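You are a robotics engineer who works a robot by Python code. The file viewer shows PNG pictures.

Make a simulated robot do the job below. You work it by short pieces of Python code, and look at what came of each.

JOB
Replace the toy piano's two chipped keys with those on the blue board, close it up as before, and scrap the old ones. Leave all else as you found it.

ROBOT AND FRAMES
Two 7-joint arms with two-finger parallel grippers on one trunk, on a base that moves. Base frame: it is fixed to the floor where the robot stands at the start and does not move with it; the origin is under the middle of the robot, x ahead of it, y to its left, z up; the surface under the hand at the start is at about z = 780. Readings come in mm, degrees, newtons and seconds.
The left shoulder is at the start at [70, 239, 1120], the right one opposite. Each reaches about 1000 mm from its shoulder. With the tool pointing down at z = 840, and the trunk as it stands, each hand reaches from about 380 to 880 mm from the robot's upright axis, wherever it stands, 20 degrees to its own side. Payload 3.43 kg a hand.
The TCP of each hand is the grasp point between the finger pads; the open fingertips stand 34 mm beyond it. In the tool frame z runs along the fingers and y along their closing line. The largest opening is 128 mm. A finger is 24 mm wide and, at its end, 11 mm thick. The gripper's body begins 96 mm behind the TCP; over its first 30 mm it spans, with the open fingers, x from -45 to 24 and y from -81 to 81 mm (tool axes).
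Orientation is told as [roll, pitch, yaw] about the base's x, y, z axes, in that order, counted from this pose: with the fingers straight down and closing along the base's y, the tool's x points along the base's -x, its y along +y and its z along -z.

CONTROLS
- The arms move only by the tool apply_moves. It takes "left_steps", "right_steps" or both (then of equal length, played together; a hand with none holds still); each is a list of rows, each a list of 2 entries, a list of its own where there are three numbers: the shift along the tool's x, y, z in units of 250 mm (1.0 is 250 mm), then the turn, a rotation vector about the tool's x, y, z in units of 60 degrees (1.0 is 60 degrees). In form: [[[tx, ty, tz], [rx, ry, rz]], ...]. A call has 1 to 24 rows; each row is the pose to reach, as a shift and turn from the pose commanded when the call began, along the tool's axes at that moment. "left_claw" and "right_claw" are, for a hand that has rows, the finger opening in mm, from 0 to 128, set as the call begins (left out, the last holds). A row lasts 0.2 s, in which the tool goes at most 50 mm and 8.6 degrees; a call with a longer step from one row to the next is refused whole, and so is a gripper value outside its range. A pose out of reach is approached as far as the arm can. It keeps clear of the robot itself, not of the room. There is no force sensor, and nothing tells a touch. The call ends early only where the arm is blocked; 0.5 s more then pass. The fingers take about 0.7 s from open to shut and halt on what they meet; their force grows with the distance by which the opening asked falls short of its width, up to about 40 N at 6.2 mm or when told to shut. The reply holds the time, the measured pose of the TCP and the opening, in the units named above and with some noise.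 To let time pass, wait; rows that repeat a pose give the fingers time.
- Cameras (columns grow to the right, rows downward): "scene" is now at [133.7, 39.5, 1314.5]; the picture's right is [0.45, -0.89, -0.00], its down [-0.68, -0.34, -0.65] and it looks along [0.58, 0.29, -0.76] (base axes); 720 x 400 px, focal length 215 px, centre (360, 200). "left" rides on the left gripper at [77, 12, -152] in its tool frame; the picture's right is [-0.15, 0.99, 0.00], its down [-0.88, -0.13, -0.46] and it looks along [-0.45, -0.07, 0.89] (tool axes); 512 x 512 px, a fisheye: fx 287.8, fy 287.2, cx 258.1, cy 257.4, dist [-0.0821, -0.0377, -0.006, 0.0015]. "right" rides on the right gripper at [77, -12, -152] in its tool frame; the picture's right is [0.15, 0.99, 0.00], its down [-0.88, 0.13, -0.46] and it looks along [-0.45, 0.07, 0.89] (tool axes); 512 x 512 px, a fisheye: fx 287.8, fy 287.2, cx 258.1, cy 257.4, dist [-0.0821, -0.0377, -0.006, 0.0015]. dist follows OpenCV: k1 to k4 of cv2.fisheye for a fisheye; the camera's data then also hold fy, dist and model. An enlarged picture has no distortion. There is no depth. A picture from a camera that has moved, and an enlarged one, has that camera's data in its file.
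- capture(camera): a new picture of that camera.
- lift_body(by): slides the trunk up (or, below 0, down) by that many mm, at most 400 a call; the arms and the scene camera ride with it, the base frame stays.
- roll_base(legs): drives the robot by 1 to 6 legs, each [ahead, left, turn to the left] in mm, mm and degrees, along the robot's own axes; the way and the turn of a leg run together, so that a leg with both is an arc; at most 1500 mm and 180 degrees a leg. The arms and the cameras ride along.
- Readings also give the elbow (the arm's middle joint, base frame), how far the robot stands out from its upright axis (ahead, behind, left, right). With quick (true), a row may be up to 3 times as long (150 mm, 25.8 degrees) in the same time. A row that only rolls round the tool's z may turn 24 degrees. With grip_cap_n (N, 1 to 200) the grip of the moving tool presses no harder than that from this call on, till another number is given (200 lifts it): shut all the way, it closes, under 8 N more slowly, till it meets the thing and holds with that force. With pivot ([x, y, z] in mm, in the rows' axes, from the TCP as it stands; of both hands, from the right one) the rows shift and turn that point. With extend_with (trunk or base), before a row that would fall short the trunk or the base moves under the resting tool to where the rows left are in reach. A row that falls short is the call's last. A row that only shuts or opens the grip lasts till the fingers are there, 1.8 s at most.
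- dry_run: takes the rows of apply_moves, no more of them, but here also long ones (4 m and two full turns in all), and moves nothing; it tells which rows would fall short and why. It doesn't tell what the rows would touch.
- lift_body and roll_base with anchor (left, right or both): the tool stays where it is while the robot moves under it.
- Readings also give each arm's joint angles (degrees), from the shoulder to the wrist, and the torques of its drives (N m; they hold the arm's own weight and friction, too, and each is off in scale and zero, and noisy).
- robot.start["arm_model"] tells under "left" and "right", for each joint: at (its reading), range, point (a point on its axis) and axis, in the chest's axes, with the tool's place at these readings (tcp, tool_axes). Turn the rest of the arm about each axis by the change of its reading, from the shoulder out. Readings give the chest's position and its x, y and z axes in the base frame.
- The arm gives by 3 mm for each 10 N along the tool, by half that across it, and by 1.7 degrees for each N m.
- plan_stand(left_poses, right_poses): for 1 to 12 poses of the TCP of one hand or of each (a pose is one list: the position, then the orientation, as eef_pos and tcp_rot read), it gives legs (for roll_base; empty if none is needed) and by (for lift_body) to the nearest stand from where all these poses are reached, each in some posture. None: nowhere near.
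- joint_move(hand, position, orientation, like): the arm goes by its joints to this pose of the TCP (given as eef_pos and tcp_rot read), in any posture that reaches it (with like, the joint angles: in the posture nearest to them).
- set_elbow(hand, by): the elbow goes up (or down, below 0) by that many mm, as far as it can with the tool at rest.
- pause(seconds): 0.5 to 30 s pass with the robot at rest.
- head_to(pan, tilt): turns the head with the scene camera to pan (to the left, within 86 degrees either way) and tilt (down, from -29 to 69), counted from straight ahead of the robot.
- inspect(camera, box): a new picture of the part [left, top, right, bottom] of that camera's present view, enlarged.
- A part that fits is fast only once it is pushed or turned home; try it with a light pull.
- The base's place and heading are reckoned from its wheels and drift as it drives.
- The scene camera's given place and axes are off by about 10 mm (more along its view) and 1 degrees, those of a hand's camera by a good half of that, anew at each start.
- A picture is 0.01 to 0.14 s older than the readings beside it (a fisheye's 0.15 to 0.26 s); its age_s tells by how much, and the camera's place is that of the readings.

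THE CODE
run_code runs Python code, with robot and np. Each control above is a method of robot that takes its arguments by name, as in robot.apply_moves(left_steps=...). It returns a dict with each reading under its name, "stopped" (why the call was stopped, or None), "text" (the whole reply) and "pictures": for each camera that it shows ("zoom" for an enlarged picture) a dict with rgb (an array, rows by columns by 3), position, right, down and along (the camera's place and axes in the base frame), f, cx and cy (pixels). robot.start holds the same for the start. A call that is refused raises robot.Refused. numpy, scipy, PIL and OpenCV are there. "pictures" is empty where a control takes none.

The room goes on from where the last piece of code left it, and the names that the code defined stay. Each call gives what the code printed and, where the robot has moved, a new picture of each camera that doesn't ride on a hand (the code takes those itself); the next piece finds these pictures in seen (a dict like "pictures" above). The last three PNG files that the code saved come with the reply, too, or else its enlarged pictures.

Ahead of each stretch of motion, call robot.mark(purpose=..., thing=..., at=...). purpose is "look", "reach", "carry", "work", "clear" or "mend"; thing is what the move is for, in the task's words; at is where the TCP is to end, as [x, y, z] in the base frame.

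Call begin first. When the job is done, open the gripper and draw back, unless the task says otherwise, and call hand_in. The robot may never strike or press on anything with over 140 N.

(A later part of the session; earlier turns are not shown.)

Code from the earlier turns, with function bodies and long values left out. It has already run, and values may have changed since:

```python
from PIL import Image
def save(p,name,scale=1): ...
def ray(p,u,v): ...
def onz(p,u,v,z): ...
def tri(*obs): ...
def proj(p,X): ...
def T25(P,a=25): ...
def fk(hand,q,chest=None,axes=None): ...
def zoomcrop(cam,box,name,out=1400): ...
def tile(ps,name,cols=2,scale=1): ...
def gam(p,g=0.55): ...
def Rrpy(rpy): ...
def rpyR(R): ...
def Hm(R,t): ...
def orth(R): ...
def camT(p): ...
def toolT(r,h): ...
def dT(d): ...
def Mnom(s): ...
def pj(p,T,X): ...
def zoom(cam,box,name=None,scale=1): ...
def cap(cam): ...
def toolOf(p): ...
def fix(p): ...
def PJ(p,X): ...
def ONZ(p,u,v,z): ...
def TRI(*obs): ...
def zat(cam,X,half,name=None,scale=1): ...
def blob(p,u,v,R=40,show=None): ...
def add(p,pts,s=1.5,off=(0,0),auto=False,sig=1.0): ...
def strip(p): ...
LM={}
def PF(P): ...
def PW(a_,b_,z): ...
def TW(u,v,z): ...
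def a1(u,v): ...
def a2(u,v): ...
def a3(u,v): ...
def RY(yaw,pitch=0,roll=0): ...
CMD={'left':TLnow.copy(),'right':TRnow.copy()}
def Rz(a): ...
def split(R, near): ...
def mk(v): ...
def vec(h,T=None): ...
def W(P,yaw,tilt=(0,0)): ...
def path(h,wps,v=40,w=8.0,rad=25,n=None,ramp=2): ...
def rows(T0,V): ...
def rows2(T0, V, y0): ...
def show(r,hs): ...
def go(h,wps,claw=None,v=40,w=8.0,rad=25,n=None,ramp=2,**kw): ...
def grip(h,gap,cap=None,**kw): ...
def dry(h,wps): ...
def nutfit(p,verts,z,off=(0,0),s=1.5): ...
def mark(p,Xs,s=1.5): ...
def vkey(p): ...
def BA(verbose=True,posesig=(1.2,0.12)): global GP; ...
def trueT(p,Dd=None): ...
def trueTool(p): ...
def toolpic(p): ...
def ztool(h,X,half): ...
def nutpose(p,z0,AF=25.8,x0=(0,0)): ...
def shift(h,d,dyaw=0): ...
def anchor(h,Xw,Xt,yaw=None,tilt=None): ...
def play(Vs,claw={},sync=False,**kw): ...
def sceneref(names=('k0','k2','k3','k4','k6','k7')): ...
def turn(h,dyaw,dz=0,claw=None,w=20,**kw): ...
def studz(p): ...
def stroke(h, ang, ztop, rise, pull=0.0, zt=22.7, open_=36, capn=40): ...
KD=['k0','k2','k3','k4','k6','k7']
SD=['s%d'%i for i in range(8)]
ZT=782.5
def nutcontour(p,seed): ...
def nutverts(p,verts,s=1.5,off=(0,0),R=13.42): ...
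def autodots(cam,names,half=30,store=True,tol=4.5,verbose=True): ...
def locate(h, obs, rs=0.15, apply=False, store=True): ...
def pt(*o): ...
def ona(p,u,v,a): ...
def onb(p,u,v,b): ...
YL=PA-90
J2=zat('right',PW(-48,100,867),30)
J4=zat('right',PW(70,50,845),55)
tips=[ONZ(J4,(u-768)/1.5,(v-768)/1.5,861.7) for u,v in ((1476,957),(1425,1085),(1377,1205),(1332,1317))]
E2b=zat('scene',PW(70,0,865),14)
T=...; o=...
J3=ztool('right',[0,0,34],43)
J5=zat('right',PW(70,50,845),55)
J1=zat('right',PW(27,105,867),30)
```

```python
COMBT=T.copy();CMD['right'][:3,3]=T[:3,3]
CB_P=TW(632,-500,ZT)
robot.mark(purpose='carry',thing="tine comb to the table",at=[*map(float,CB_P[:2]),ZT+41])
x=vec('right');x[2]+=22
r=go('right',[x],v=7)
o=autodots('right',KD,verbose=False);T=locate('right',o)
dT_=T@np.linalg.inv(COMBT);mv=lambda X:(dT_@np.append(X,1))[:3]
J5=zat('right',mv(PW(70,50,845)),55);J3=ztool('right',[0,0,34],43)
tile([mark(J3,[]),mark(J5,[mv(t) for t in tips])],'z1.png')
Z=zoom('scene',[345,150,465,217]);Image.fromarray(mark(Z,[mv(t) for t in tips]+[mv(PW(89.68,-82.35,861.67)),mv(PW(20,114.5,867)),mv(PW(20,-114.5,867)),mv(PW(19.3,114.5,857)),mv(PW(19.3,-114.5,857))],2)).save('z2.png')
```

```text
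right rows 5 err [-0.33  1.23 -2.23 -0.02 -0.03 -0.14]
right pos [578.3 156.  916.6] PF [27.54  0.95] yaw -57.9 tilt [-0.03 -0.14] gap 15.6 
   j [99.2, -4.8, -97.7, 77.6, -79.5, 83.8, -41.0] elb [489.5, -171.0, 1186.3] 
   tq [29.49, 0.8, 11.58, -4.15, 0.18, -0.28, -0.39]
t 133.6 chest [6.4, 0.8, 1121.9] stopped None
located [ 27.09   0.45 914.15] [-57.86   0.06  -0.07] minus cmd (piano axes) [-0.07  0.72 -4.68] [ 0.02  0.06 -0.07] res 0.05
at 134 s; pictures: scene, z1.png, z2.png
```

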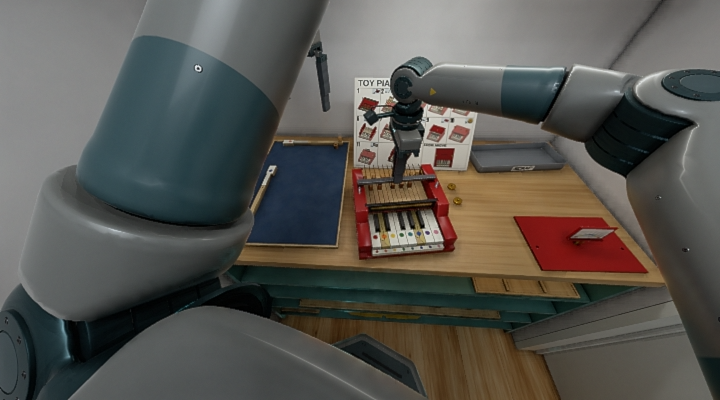

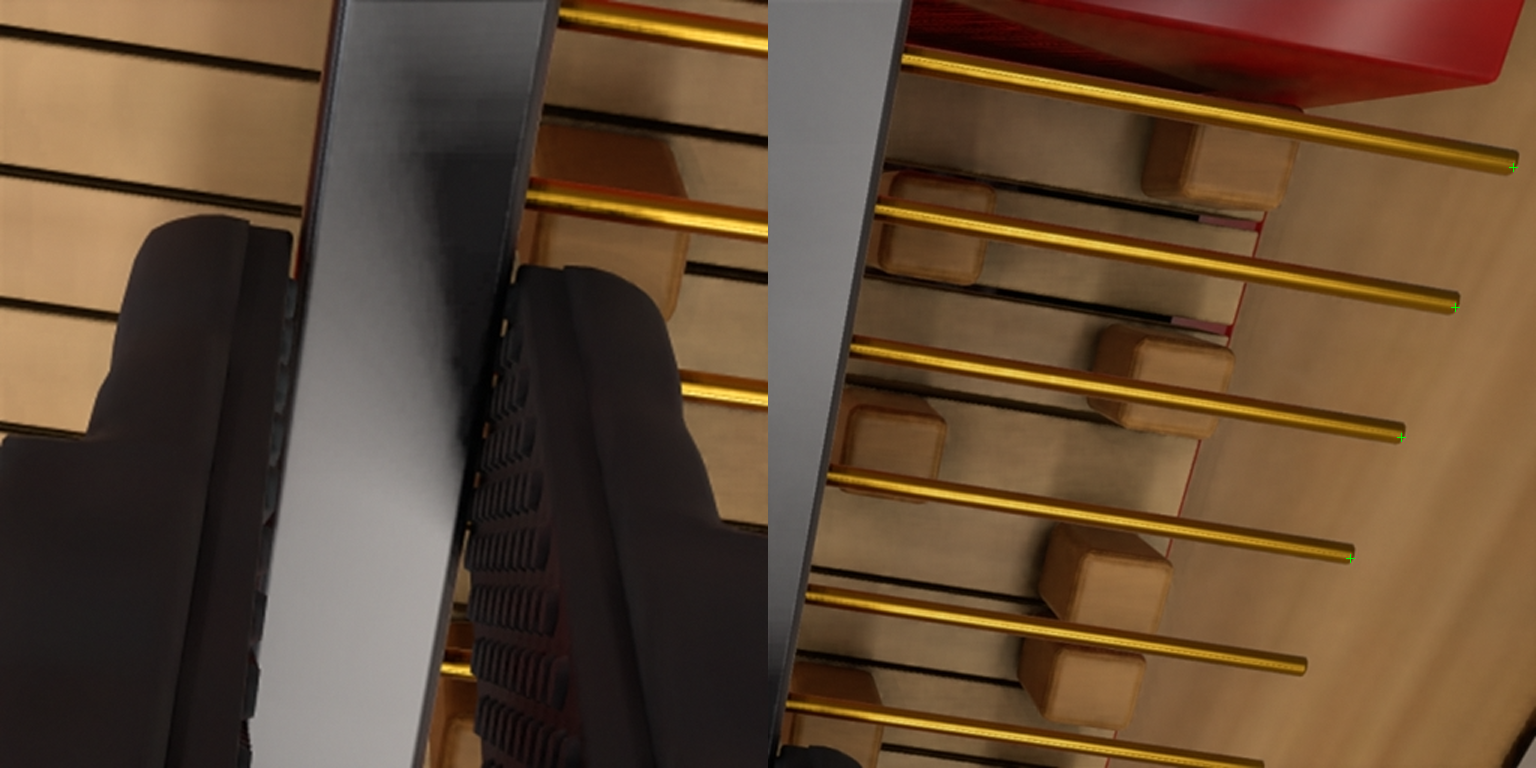

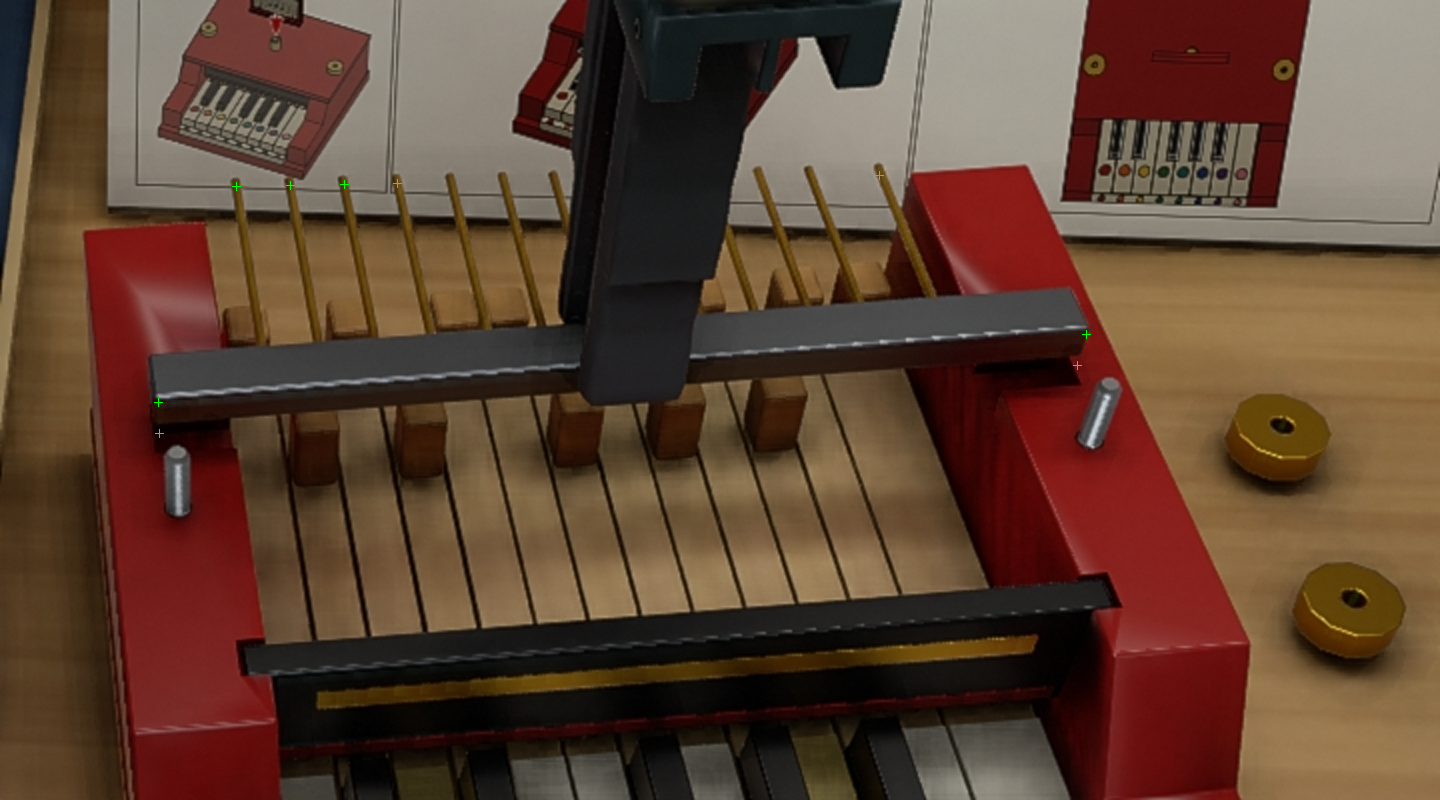

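```python
import time
time.sleep(0.5)
o=autodots('right',KD,verbose=False,store=False);T=locate('right',o,store=False);print(o[0][0]['age_s'],o[0][0]['position'])
Z1=zat('scene',PW(20,108,882),5);Z2=zat('left',PW(27,110,882),8);save(Z1,'z1.png',2);save(Z2,'z2.png',1.5)
print(Z1['f'],np.linalg.norm(PJ(Z1,PW(20,114,882))-PJ(Z1,PW(20,114,872)))*2,np.linalg.norm(PJ(Z2,PW(35,114,882))-PJ(Z2,PW(35,114,872)))*1.5)
```

```text
located [ 27.1    0.53 914.19] [-57.85   0.06  -0.07] minus cmd (piano axes) [-0.07  0.79 -4.64] [ 0.03  0.06 -0.07] res 0.1
0.206 [ 527.6  217.5 1069.4]
3436.5 76.67288812760845 49.90496624410873
at 134 s; pictures: z1.png, z2.png
```

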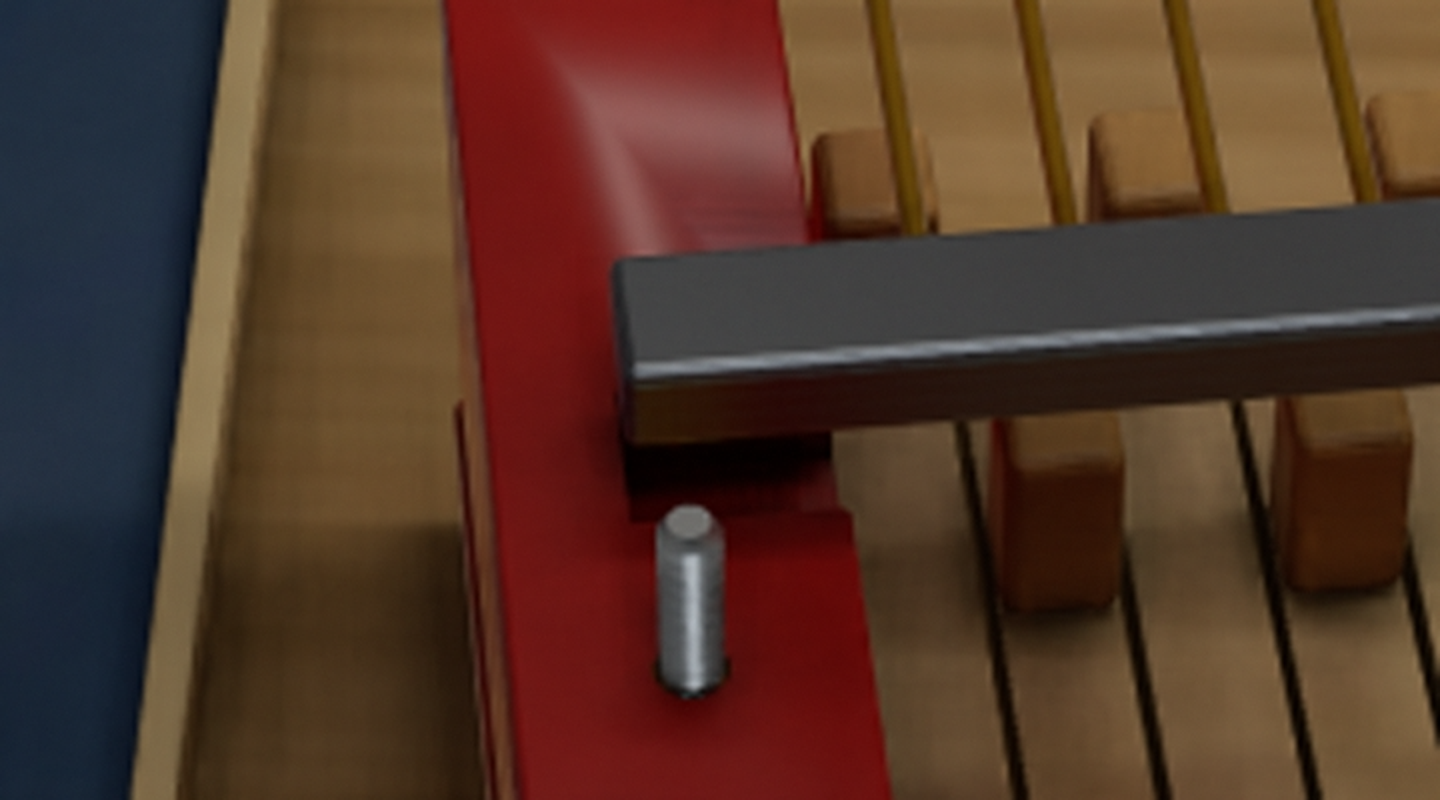

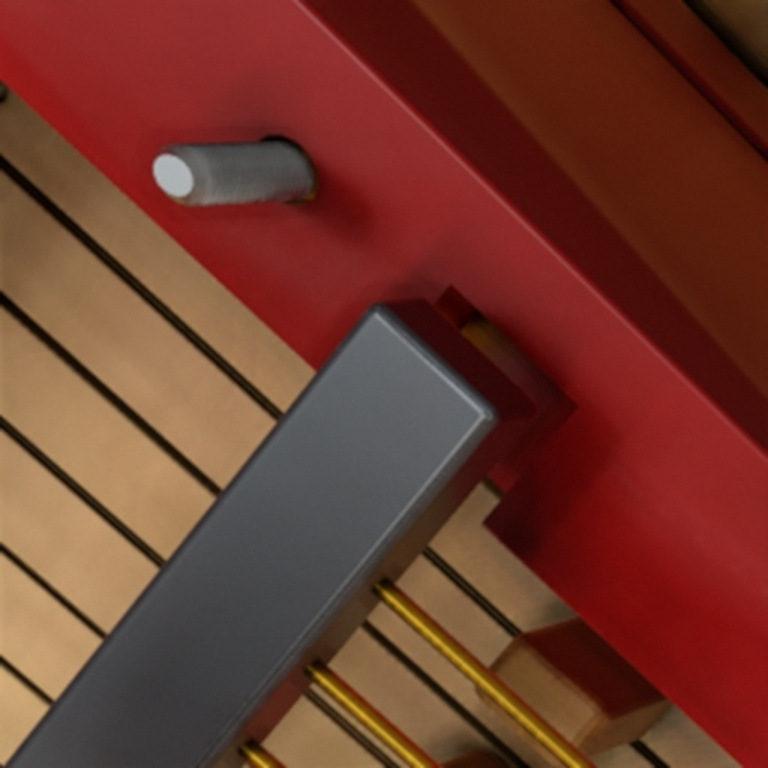

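```python
def go(h,wps,claw=None,v=40,w=8.0,rad=25,n=None,ramp=2,hold=0,**kw):
    V=path(h,wps,v,w,rad,n,ramp)
    if hold: V=np.vstack([V]+[V[-1:]]*hold)
    return play({h:V},{h:claw} if claw is not None else {},**kw)
x1=vec('right');x1[2]=950
wp=[x1,W(PW(20,-250,950),YL-4),W([*CB_P[:2],885],-65),W([*CB_P[:2],ZT+48],-65)]
print(dry('right',wp))
r=go('right',wp,v=30,rad=25,ramp=3)
r=go('right',[W([*CB_P[:2],ZT+39.4],-65)],v=5)
robot.mark(purpose='clear',thing="tine comb",at=[*map(float,CB_P[:2]),ZT+39])
J2=ztool('right',[0,0,34],90)
r=grip('right',26,quiet=True);COMBV=vec('right').copy()
J3=ztool('right',[0,0,34],90);tile([J2,J3],'z1.png',scale=1.5)
zoomcrop('scene',[450,140,610,230],'z2.png');PI=zoomcrop('scene',[345,160,465,227],'z3.png')
```

```text
every row is in reach
right rows 19 err [ 1.2   1.76 -1.1   0.2  -0.28 -0.35]
right pos [ 785.3 -184.3  829.4] PF [  21.92 -397.33] yaw -64.8 tilt [-0.28 -0.35] gap 15.6 
   j [90.3, 18.8, -100.9, 54.2, -83.9, 81.0, -80.2] elb [487.2, -345.2, 1118.2] 
   tq [35.49, -1.42, 9.86, -2.71, 0.05, -0.32, -0.34]
t 138.8 chest [4.9, 0.0, 1120.4] stopped None
right rows 4 err [ 1.    2.46 -0.8   0.2  -0.28 -0.35]
right pos [ 785.1 -183.6  821.1] PF [  22.12 -396.63] yaw -64.8 tilt [-0.28 -0.35] gap 15.6 
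   j [89.6, 18.7, -101.0, 53.9, -84.1, 80.4, -80.3] elb [487.2, -343.5, 1111.6] 
   tq [34.21, -1.38, 9.88, -2.99, 0.0, -0.46, -0.44]
t 140.1 chest [4.9, 0.0, 1120.4] stopped None
at 141 s; pictures: scene, z1.png, z2.png, z3.png
```

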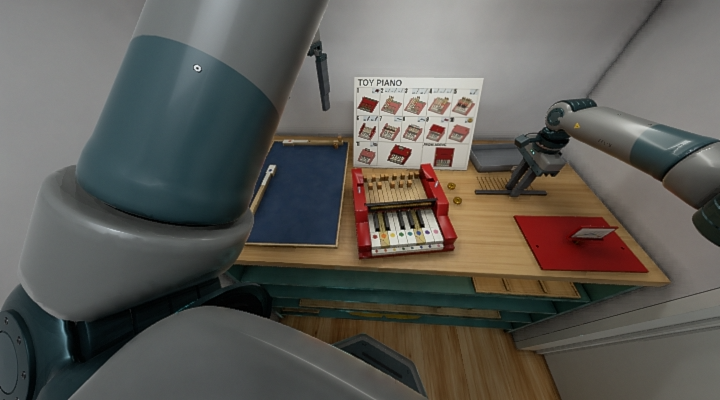

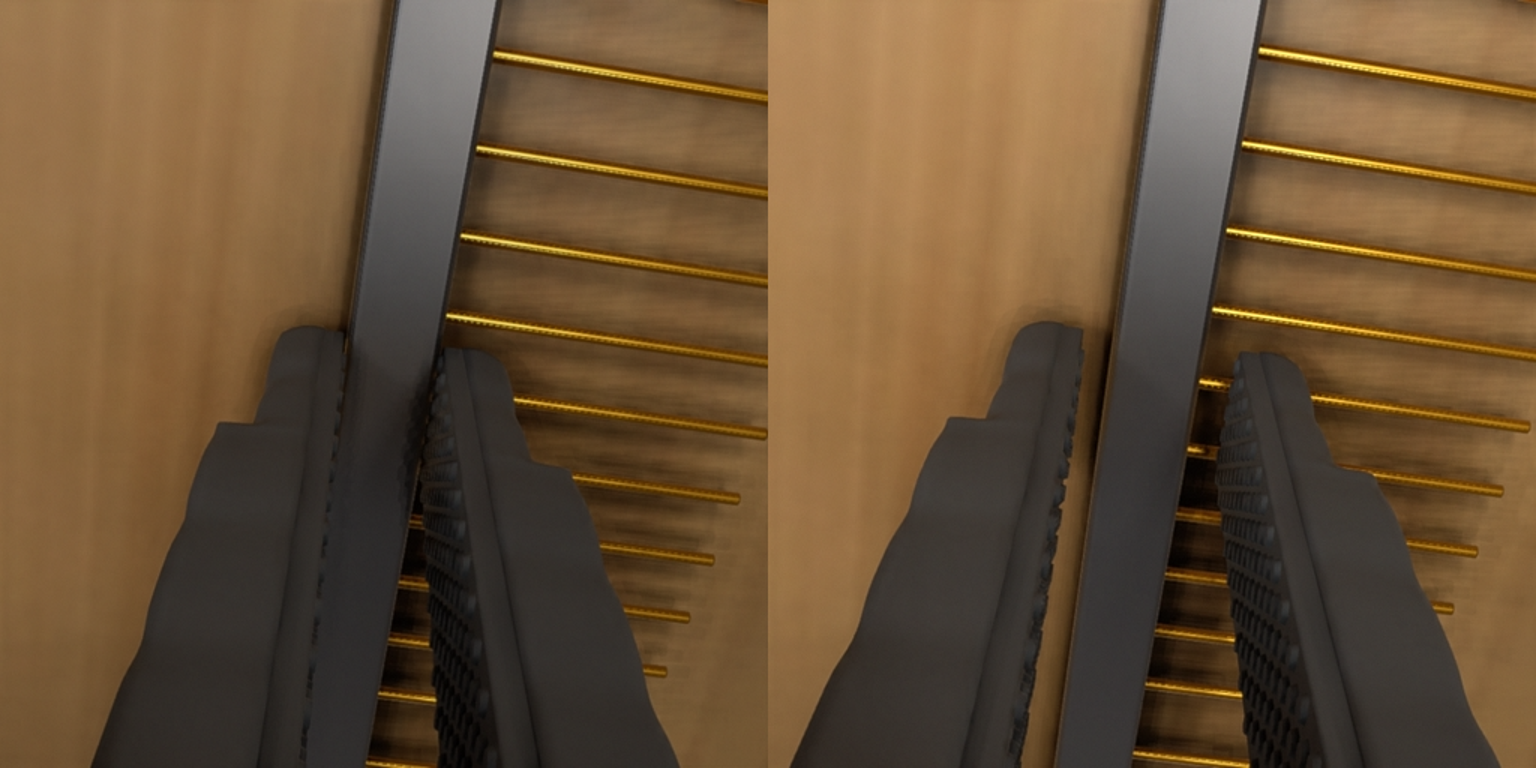

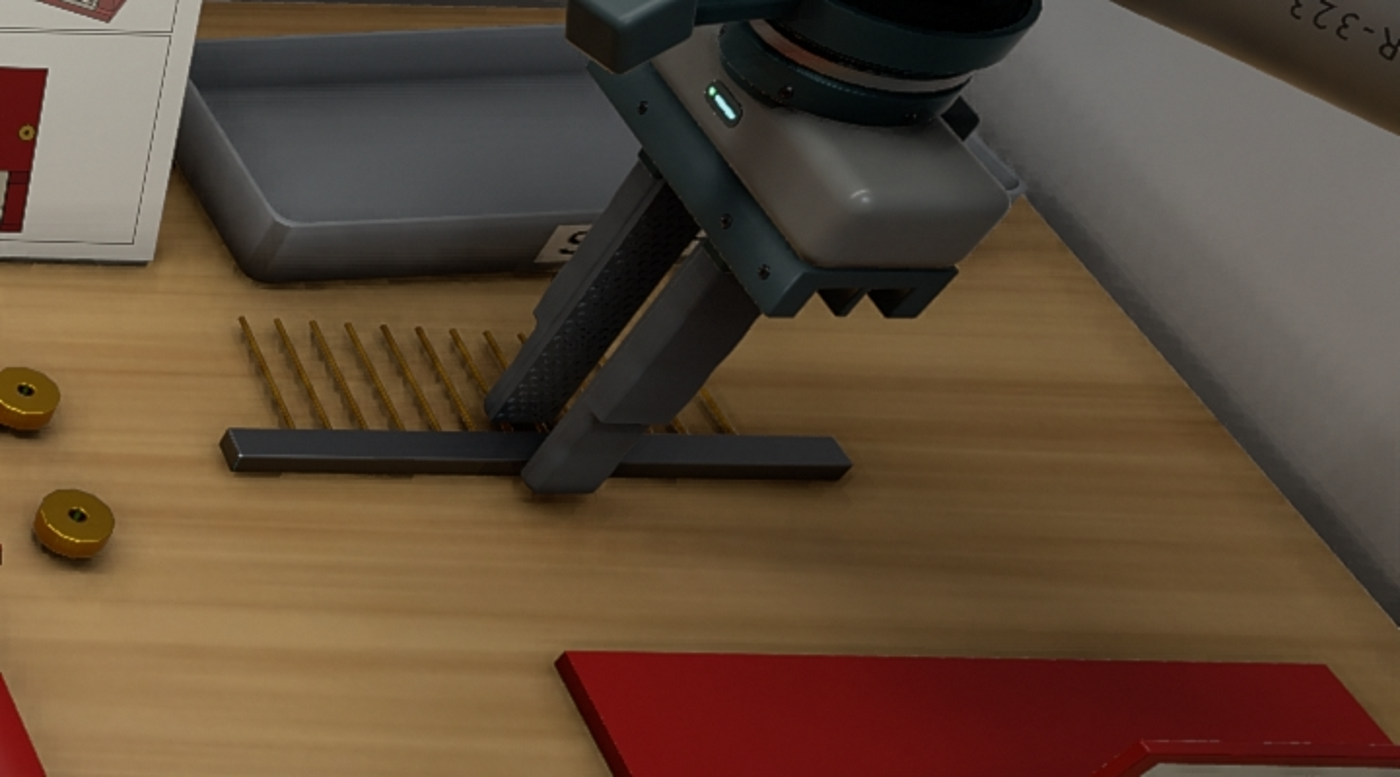

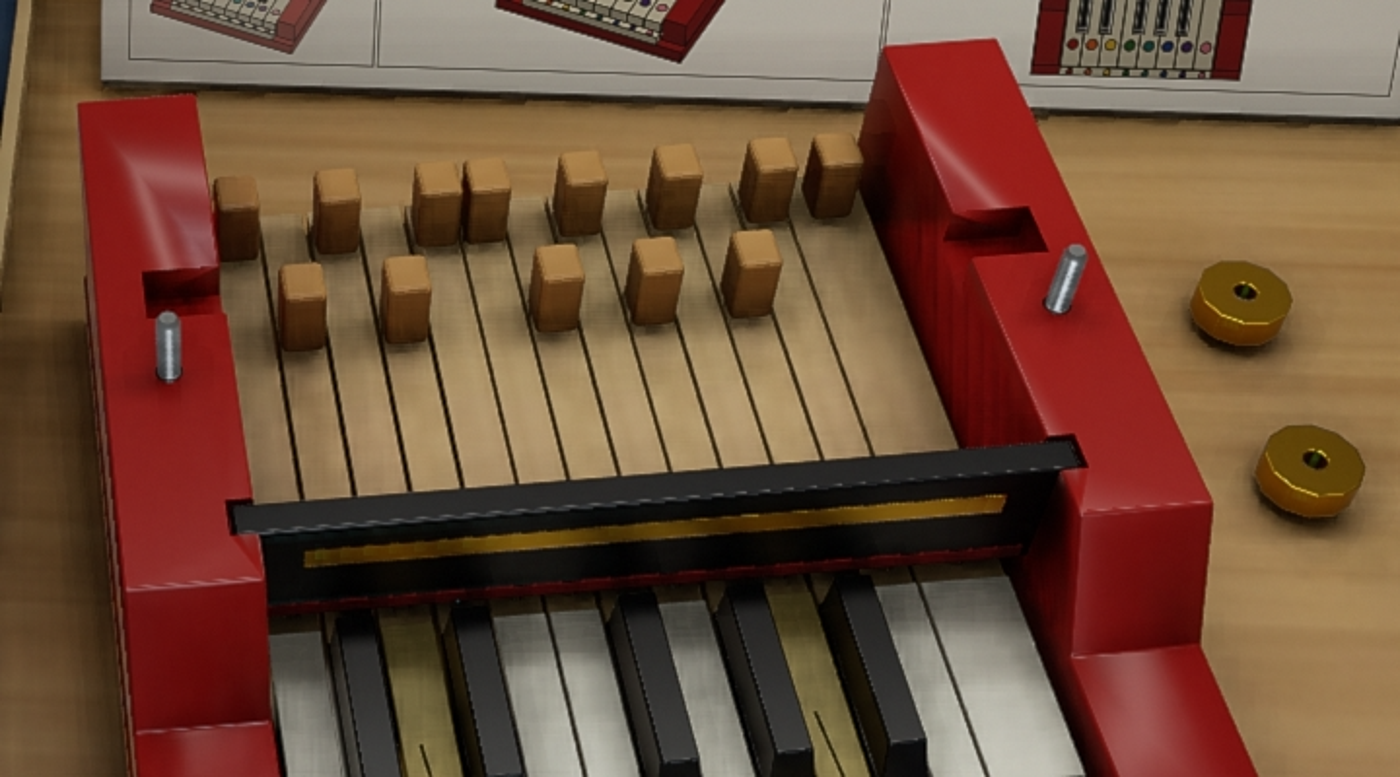

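```python
k=1400/720
print('nb bottom',ona(PI,275/k,612/k,-52.3),ona(PI,1018/k,556/k,-52.3),'felt top',ona(PI,275/k,603/k,-52.3))
robot.mark(purpose='reach',thing="name board",at=[*map(float,PW(-47.9,0,0)[:2]),887])
x1=vec('right');x1[2]=870
wp=[x1,W(PW(-20,-220,948),YL-3),W(PW(-47.9,-30,945),YL),W(PW(-47.9,0,915),YL),W(PW(-47.9,0,888),YL)]
r=go('right',wp,v=42,rad=25,ramp=3,hold=2)
o=autodots('right',KD,verbose=False);T=locate('right',o)
J3=ztool('right',[0,0,25],50);J2=zat('right',PW(-48,100,867),30);J4=zat('right',PW(70,55,840),50);J5=zat('right',PW(70,-35,840),43)
tile([mark(J3,[PW(-52.2,0,867),PW(-43.6,0,867)]),mark(J2,[LM['sLb'],LM['sLf']]),mark(J4,[]),mark(J5,[])],'z1.png')
```

```text
nb bottom [-52.3   91.53 835.84] [-52.3  -94.4  833.87] felt top [-52.3   91.59 839.5 ]
right rows 17 err [-0.91  1.41 -2.    0.18 -0.01 -0.36]
right pos [514.  116.5 886. ] PF [-47.92   1.68] yaw -57.7 tilt [-0.01 -0.36] gap 25.2 
   j [99.4, 1.5, -99.9, 96.4, -82.2, 79.3, -28.8] elb [492.7, -217.3, 1184.6] 
   tq [25.78, 0.82, 10.76, -3.33, 0.12, -0.34, -0.42]
t 144.8 chest [4.5, 1.1, 1117.5] stopped None
located [-48.78   0.76 886.53] [-57.79   0.2   -0.33] minus cmd (piano axes) [-0.88  0.76 -1.47] [ 0.08  0.2  -0.33] res 0.03
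at 145 s; pictures: scene, z1.png
```

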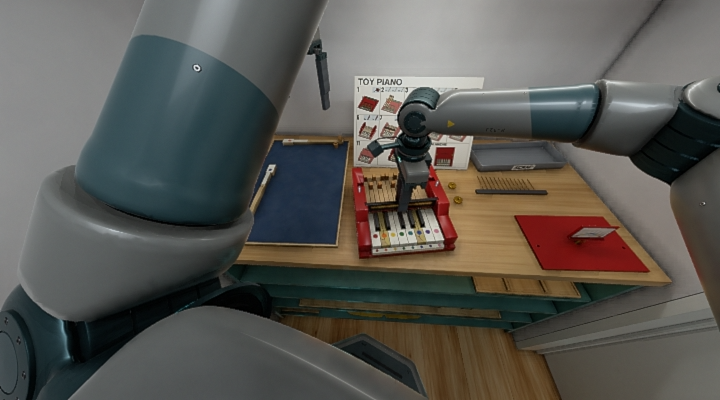

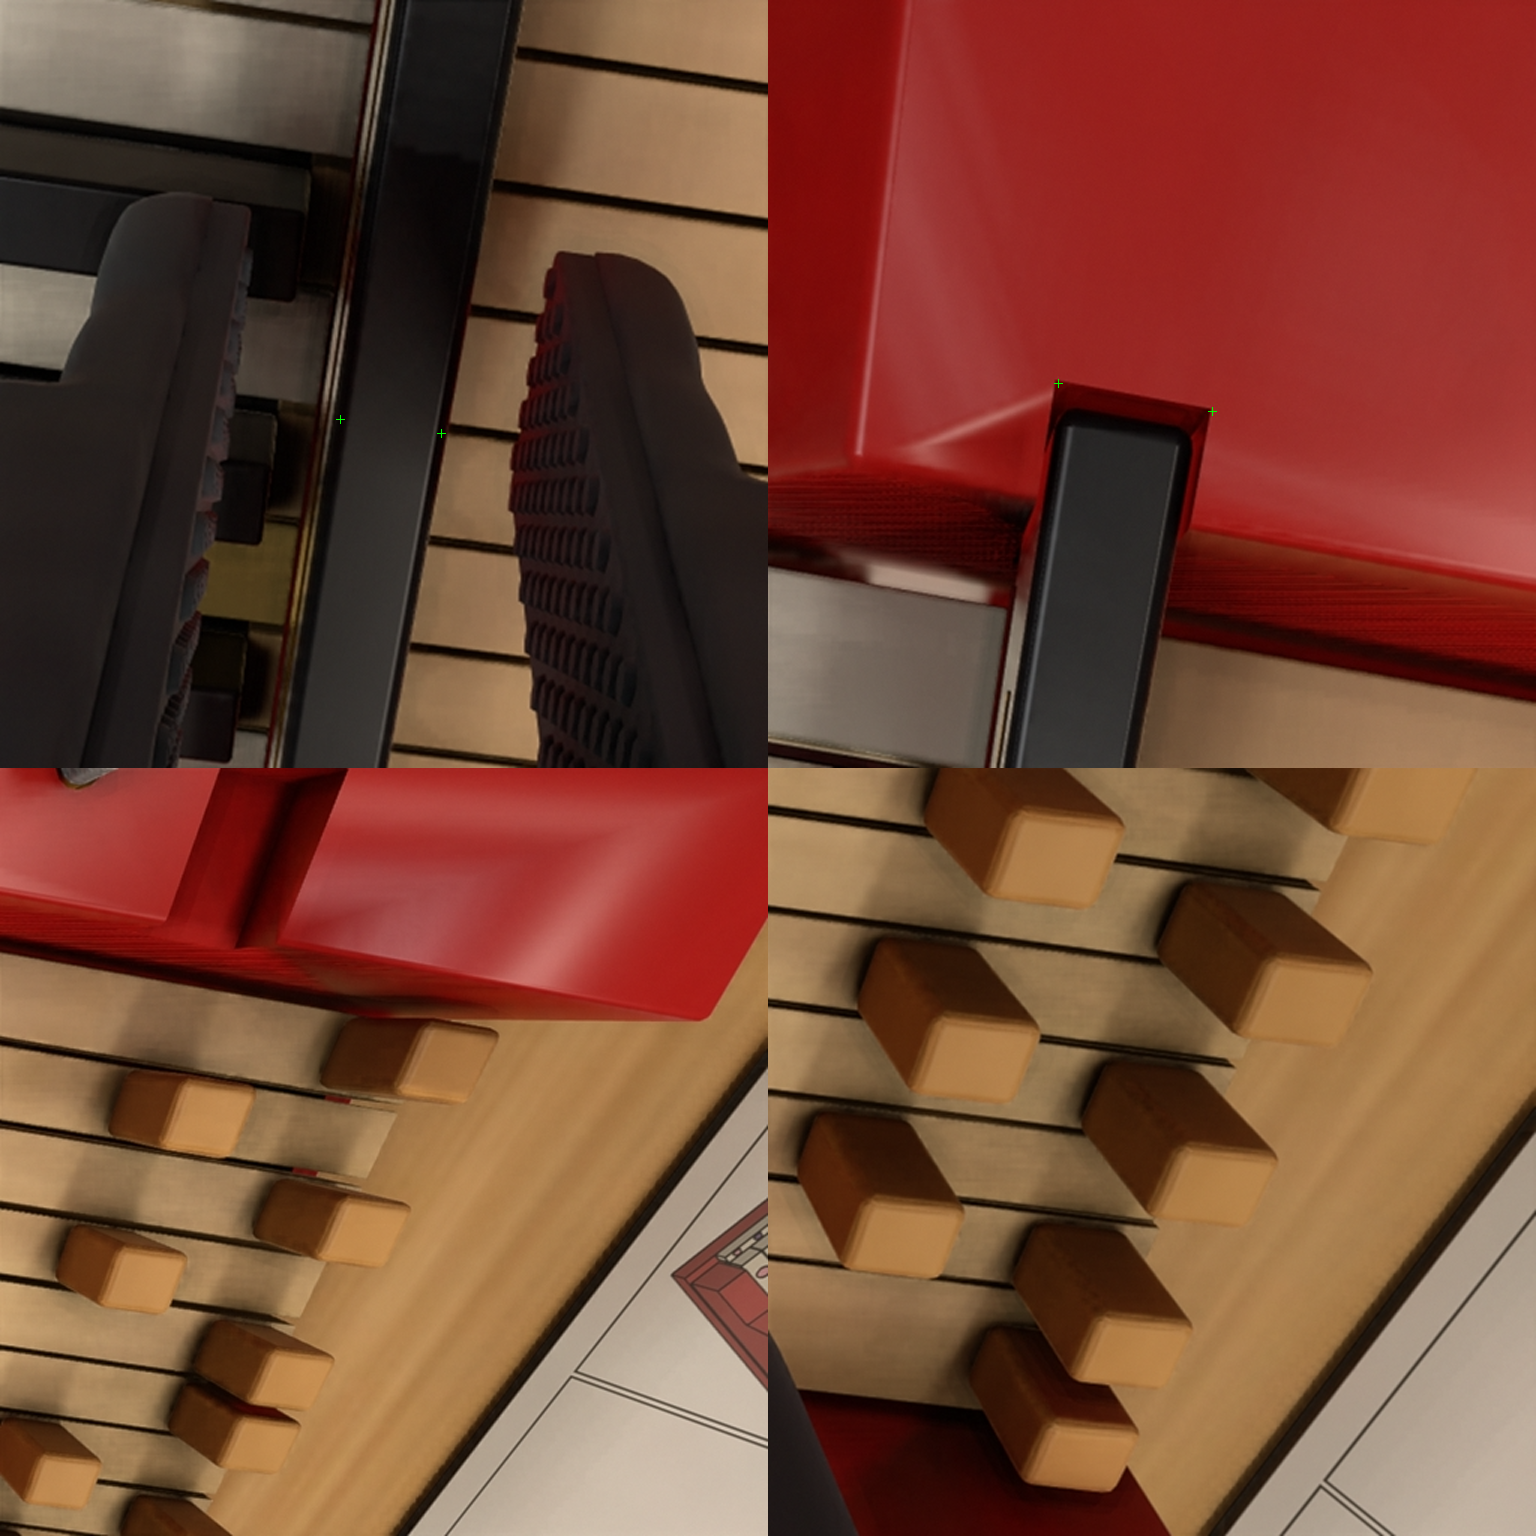

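```python
HJ4,HJ5=J4,J5
CMD['right'][:3,3]=T[:3,3]
r=play({'right':W(PW(-47.8,0.5,886.5),YL)[None]},{'right':0},grip_cap_n=25,quiet=True)
r=grip('right',0,quiet=True) if r['right_finger_gap']>10 else r
print(r['right_finger_gap'])
o=autodots('right',KD,verbose=False);T=locate('right',o);NBT=T.copy();CMD['right'][:3,3]=T[:3,3]
NB_P=TW(574,-478,ZT)
robot.mark(purpose='carry',thing="name board to the table",at=[*map(float,NB_P[:2]),ZT+52])
x=vec('right');x[2]+=42
r=go('right',[x],v=10,hold=1)
Z=zoom('scene',[345,165,465,232]);save(Z,'z2.png',2);Z2=zat('left',PW(-48,100,895),14);Z3=zat('right',PW(-48,100,880),40);tile([Z2,Z3],'z1.png',scale=1.5);print(sceneref().mean(0))
```

```text
9.0
located [-46.94  -0.31 886.39] [-57.77   0.01  -0.2 ] minus cmd (piano axes) [ 0.86 -0.81 -0.11] [ 0.11  0.01 -0.2 ] res 0.04
right rows 7 err [-0.79  1.87 -1.69  0.08 -0.03 -0.14]
right pos [515.1 117.2 926.7] PF [-46.61   1.69] yaw -57.8 tilt [-0.03 -0.14] gap 9.0 
   j [102.3, 1.7, -97.1, 95.4, -78.7, 82.3, -30.0] elb [490.9, -219.1, 1206.4] 
   tq [26.7, 1.47, 11.06, -3.97, 0.15, -0.24, -0.46]
t 147.9 chest [4.5, 1.1, 1117.5] stopped None
[0.02 0.07]
at 148 s; pictures: scene, z2.png, z1.png
```

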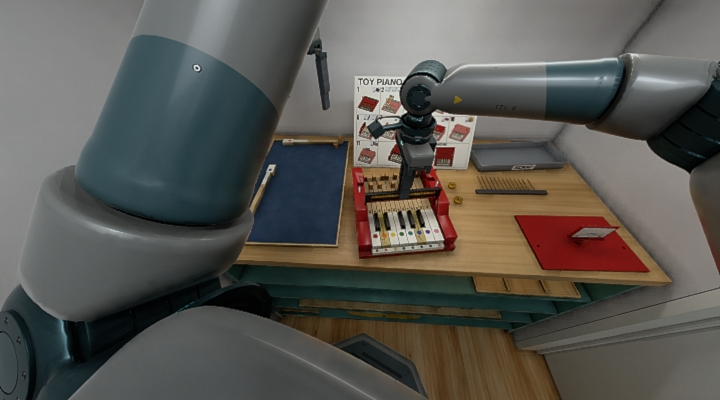

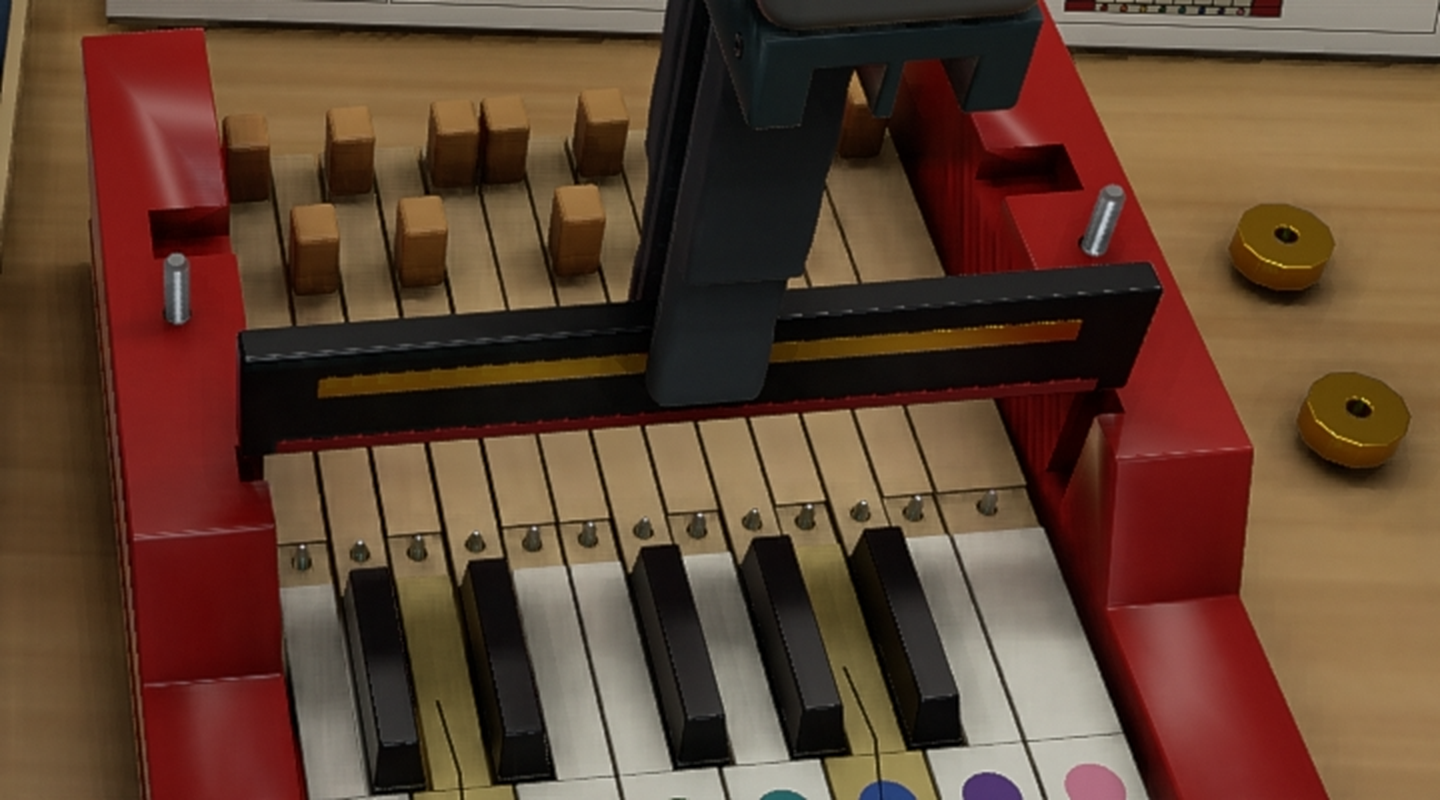

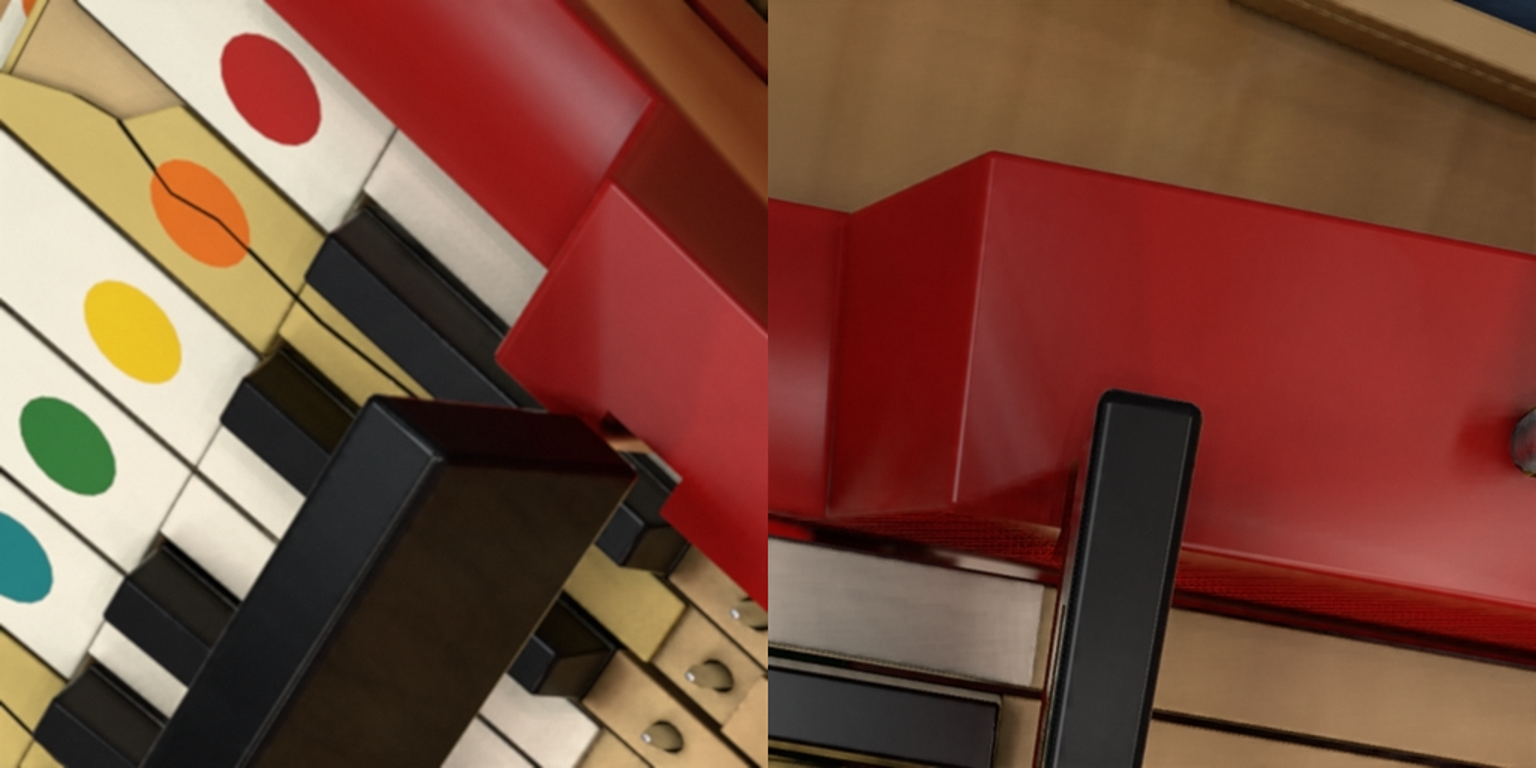

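```python
t_=ona(Z,1160/2,291/2,-51.4);b_=ona(Z,1124/2,386/2,-51.4);print(t_,b_,ona(Z,243/2,358/2,-51.4),ona(Z,245/2,451/2,-51.4))
hb=t_[2]-b_[2]+0.3;NBH=886.39-867.0+hb;print(hb,NBH)
x1=vec('right');x1[2]=945
wp=[x1,W(PW(-40,-240,945),YL-4),W([*NB_P[:2],895],-65),W([*NB_P[:2],ZT+NBH+7],-65)]
r=go('right',wp,v=32,rad=20,ramp=3)
r=go('right',[W([*NB_P[:2],ZT+NBH-1.6],-65)],v=5,hold=1)
robot.mark(purpose='clear',thing="name board",at=[*map(float,NB_P[:2]),ZT+52])
J2=ztool('right',[0,0,25],90)
r=grip('right',24,quiet=True);NBV=vec('right').copy()
J3=ztool('right',[0,0,25],90);tile([J2,J3],'z1.png',scale=1.5)
zoomcrop('scene',[450,140,610,230],'z2.png');PI=zoomcrop('scene',[345,160,465,227],'z3.png')
```

```text
[-51.4  -99.88 908.21] [ -51.4  -100.49  876.33] [-51.4  102.27 909.43] [-51.4  101.68 877.88]
32.17442868319658 51.56442868319657
right rows 17 err [ 2.27  3.43 -0.56  0.2   0.04 -0.31]
right pos [ 724.5 -187.2  840.5] PF [ -31.12 -367.46] yaw -64.8 tilt [ 0.04 -0.31] gap 9.0 
   j [92.8, 27.3, -101.5, 74.6, -85.3, 80.3, -68.5] elb [465.2, -407.9, 1132.4] 
   tq [30.86, -1.4, 10.84, -3.25, 0.13, -0.3, -0.45]
t 152.6 chest [6.4, -0.5, 1120.3] stopped None
right rows 5 err [ 0.77  1.63  0.94  0.2   0.04 -0.31]
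right pos [ 723.  -189.   833.4] PF [ -33.34 -368.18] yaw -64.8 tilt [ 0.04 -0.31] gap 9.0 
   j [93.2, 27.2, -103.7, 74.7, -84.3, 78.5, -68.6] elb [463.6, -406.7, 1131.2] 
   tq [30.19, -1.74, 10.66, -2.68, 0.0, -0.44, -0.39]
t 153.9 chest [6.4, -0.5, 1120.1] stopped None
at 154 s; pictures: scene, z1.png, z2.png, z3.png
```

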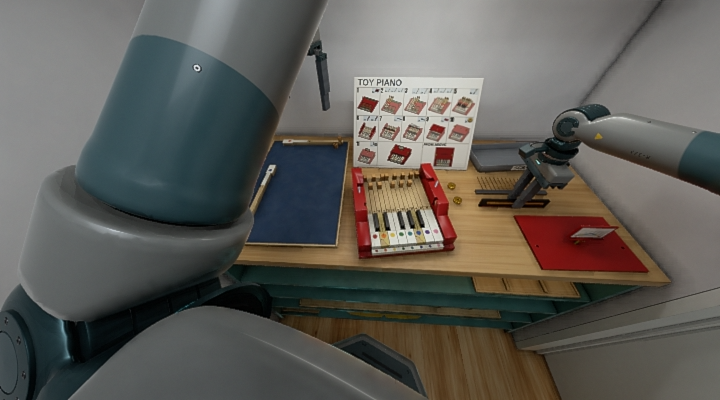

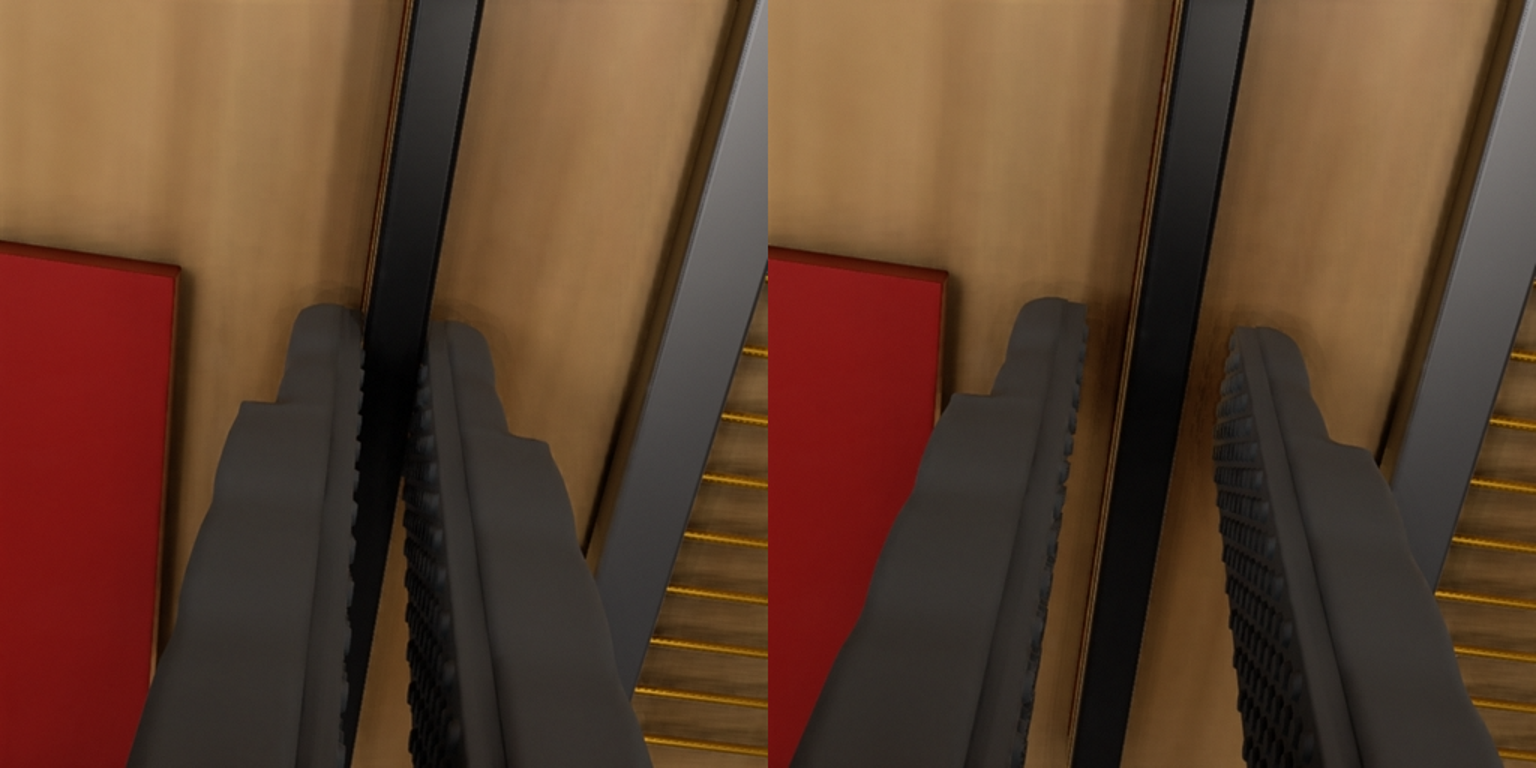

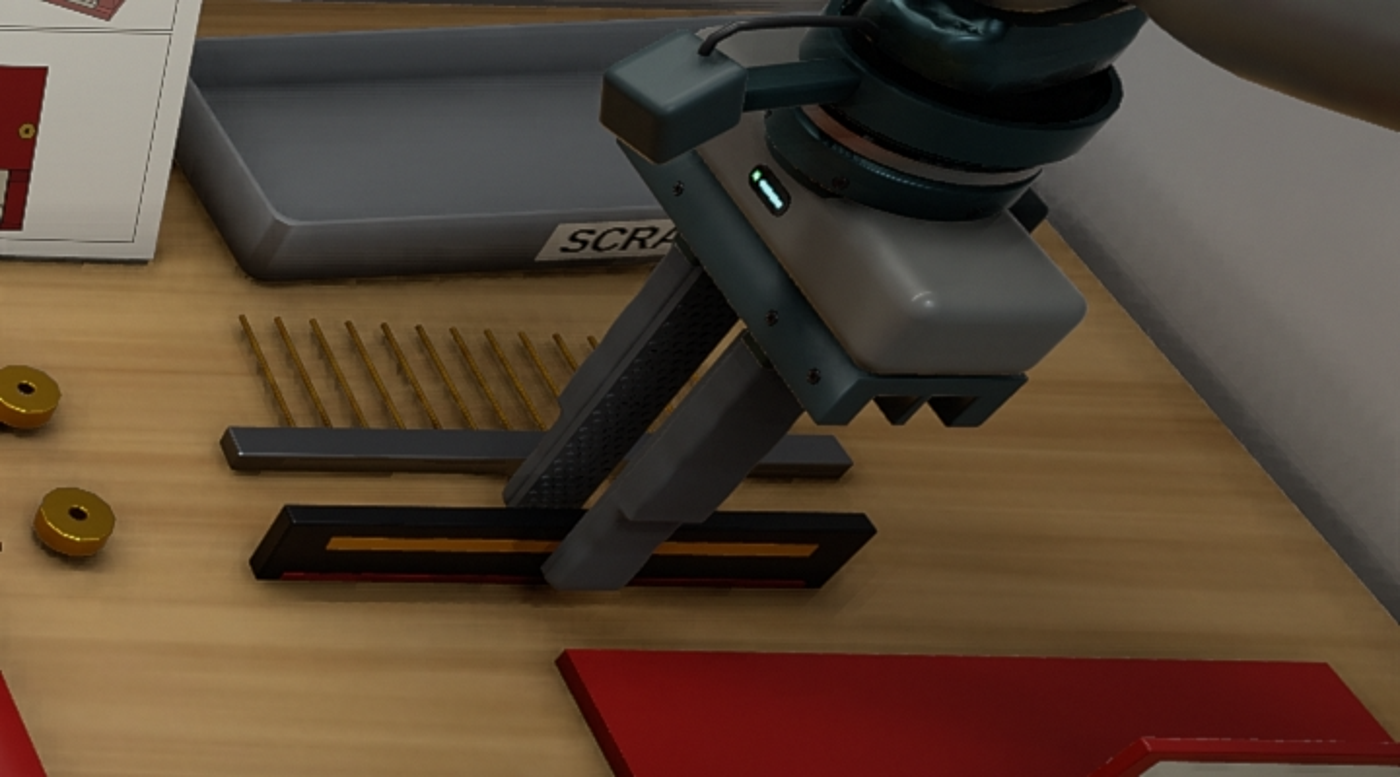

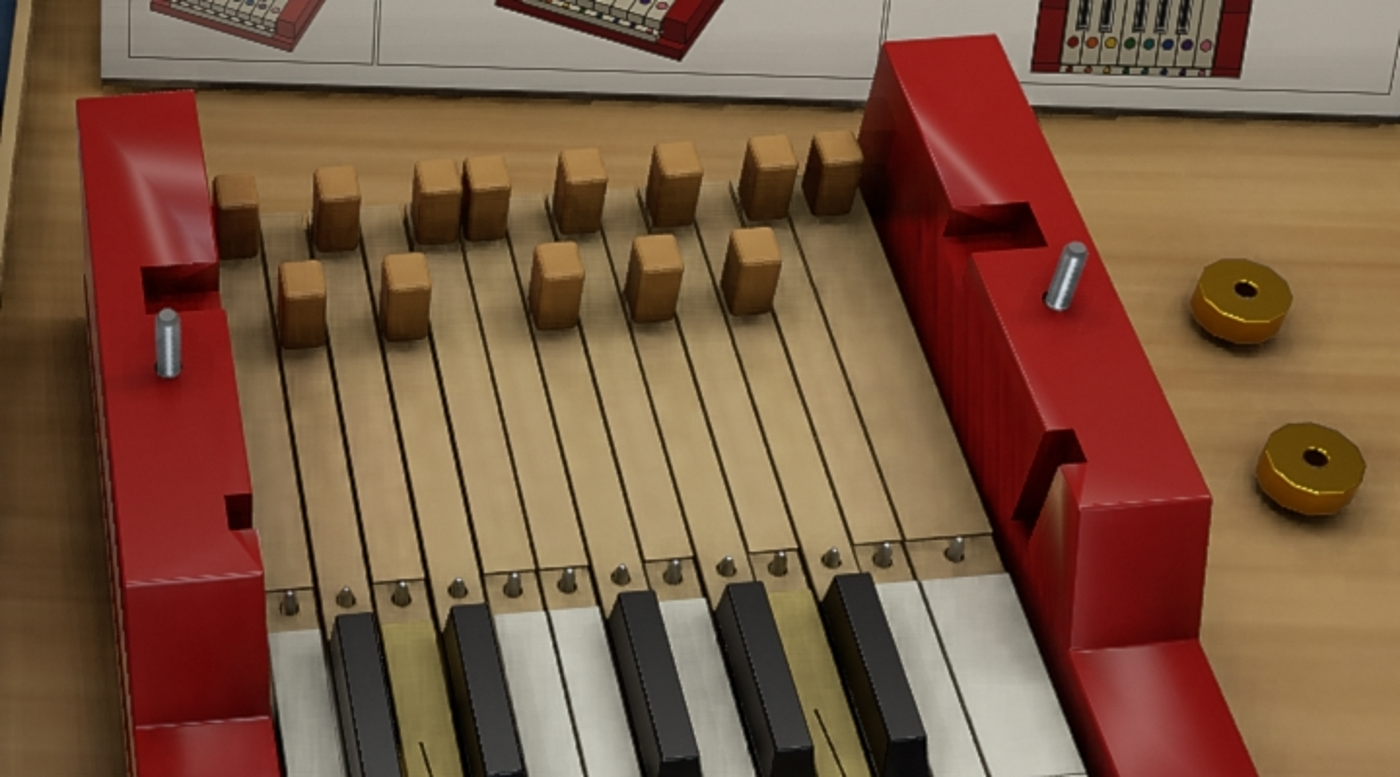

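```python
_=autodots('scene',KD+SD+['od','bd'],verbose=False)
o=autodots('left',KD+['od','bd'],half=10,verbose=False);T=locate('left',o)
E1=zat('scene',PW(60,58,840),10);E2=zat('scene',PW(60,-40,840),10);E3=zat('scene',PW(-44,58,828),8);E4=zat('scene',PW(-44,-40,828),8)
tile([E1,E2,E3,E4],'z1.png',scale=1.0)
F1=zat('left',PW(60,58,840),14);F2=zat('left',PW(60,-40,840),12);F3=zat('left',PW(-44,58,828),10);F4=zat('left',PW(-44,-40,828),8)
tile([F1,F2,F3,F4],'z2.png',scale=1.5)
```

```text
located [ 196.71  243.58 1071.13] [ 0.04 -0.01  0.25] minus cmd (piano axes) [ 0.15 -0.64  0.13] [-0.06 -0.    0.05] res 0.09
at 154 s; pictures: z1.png, z2.png
```

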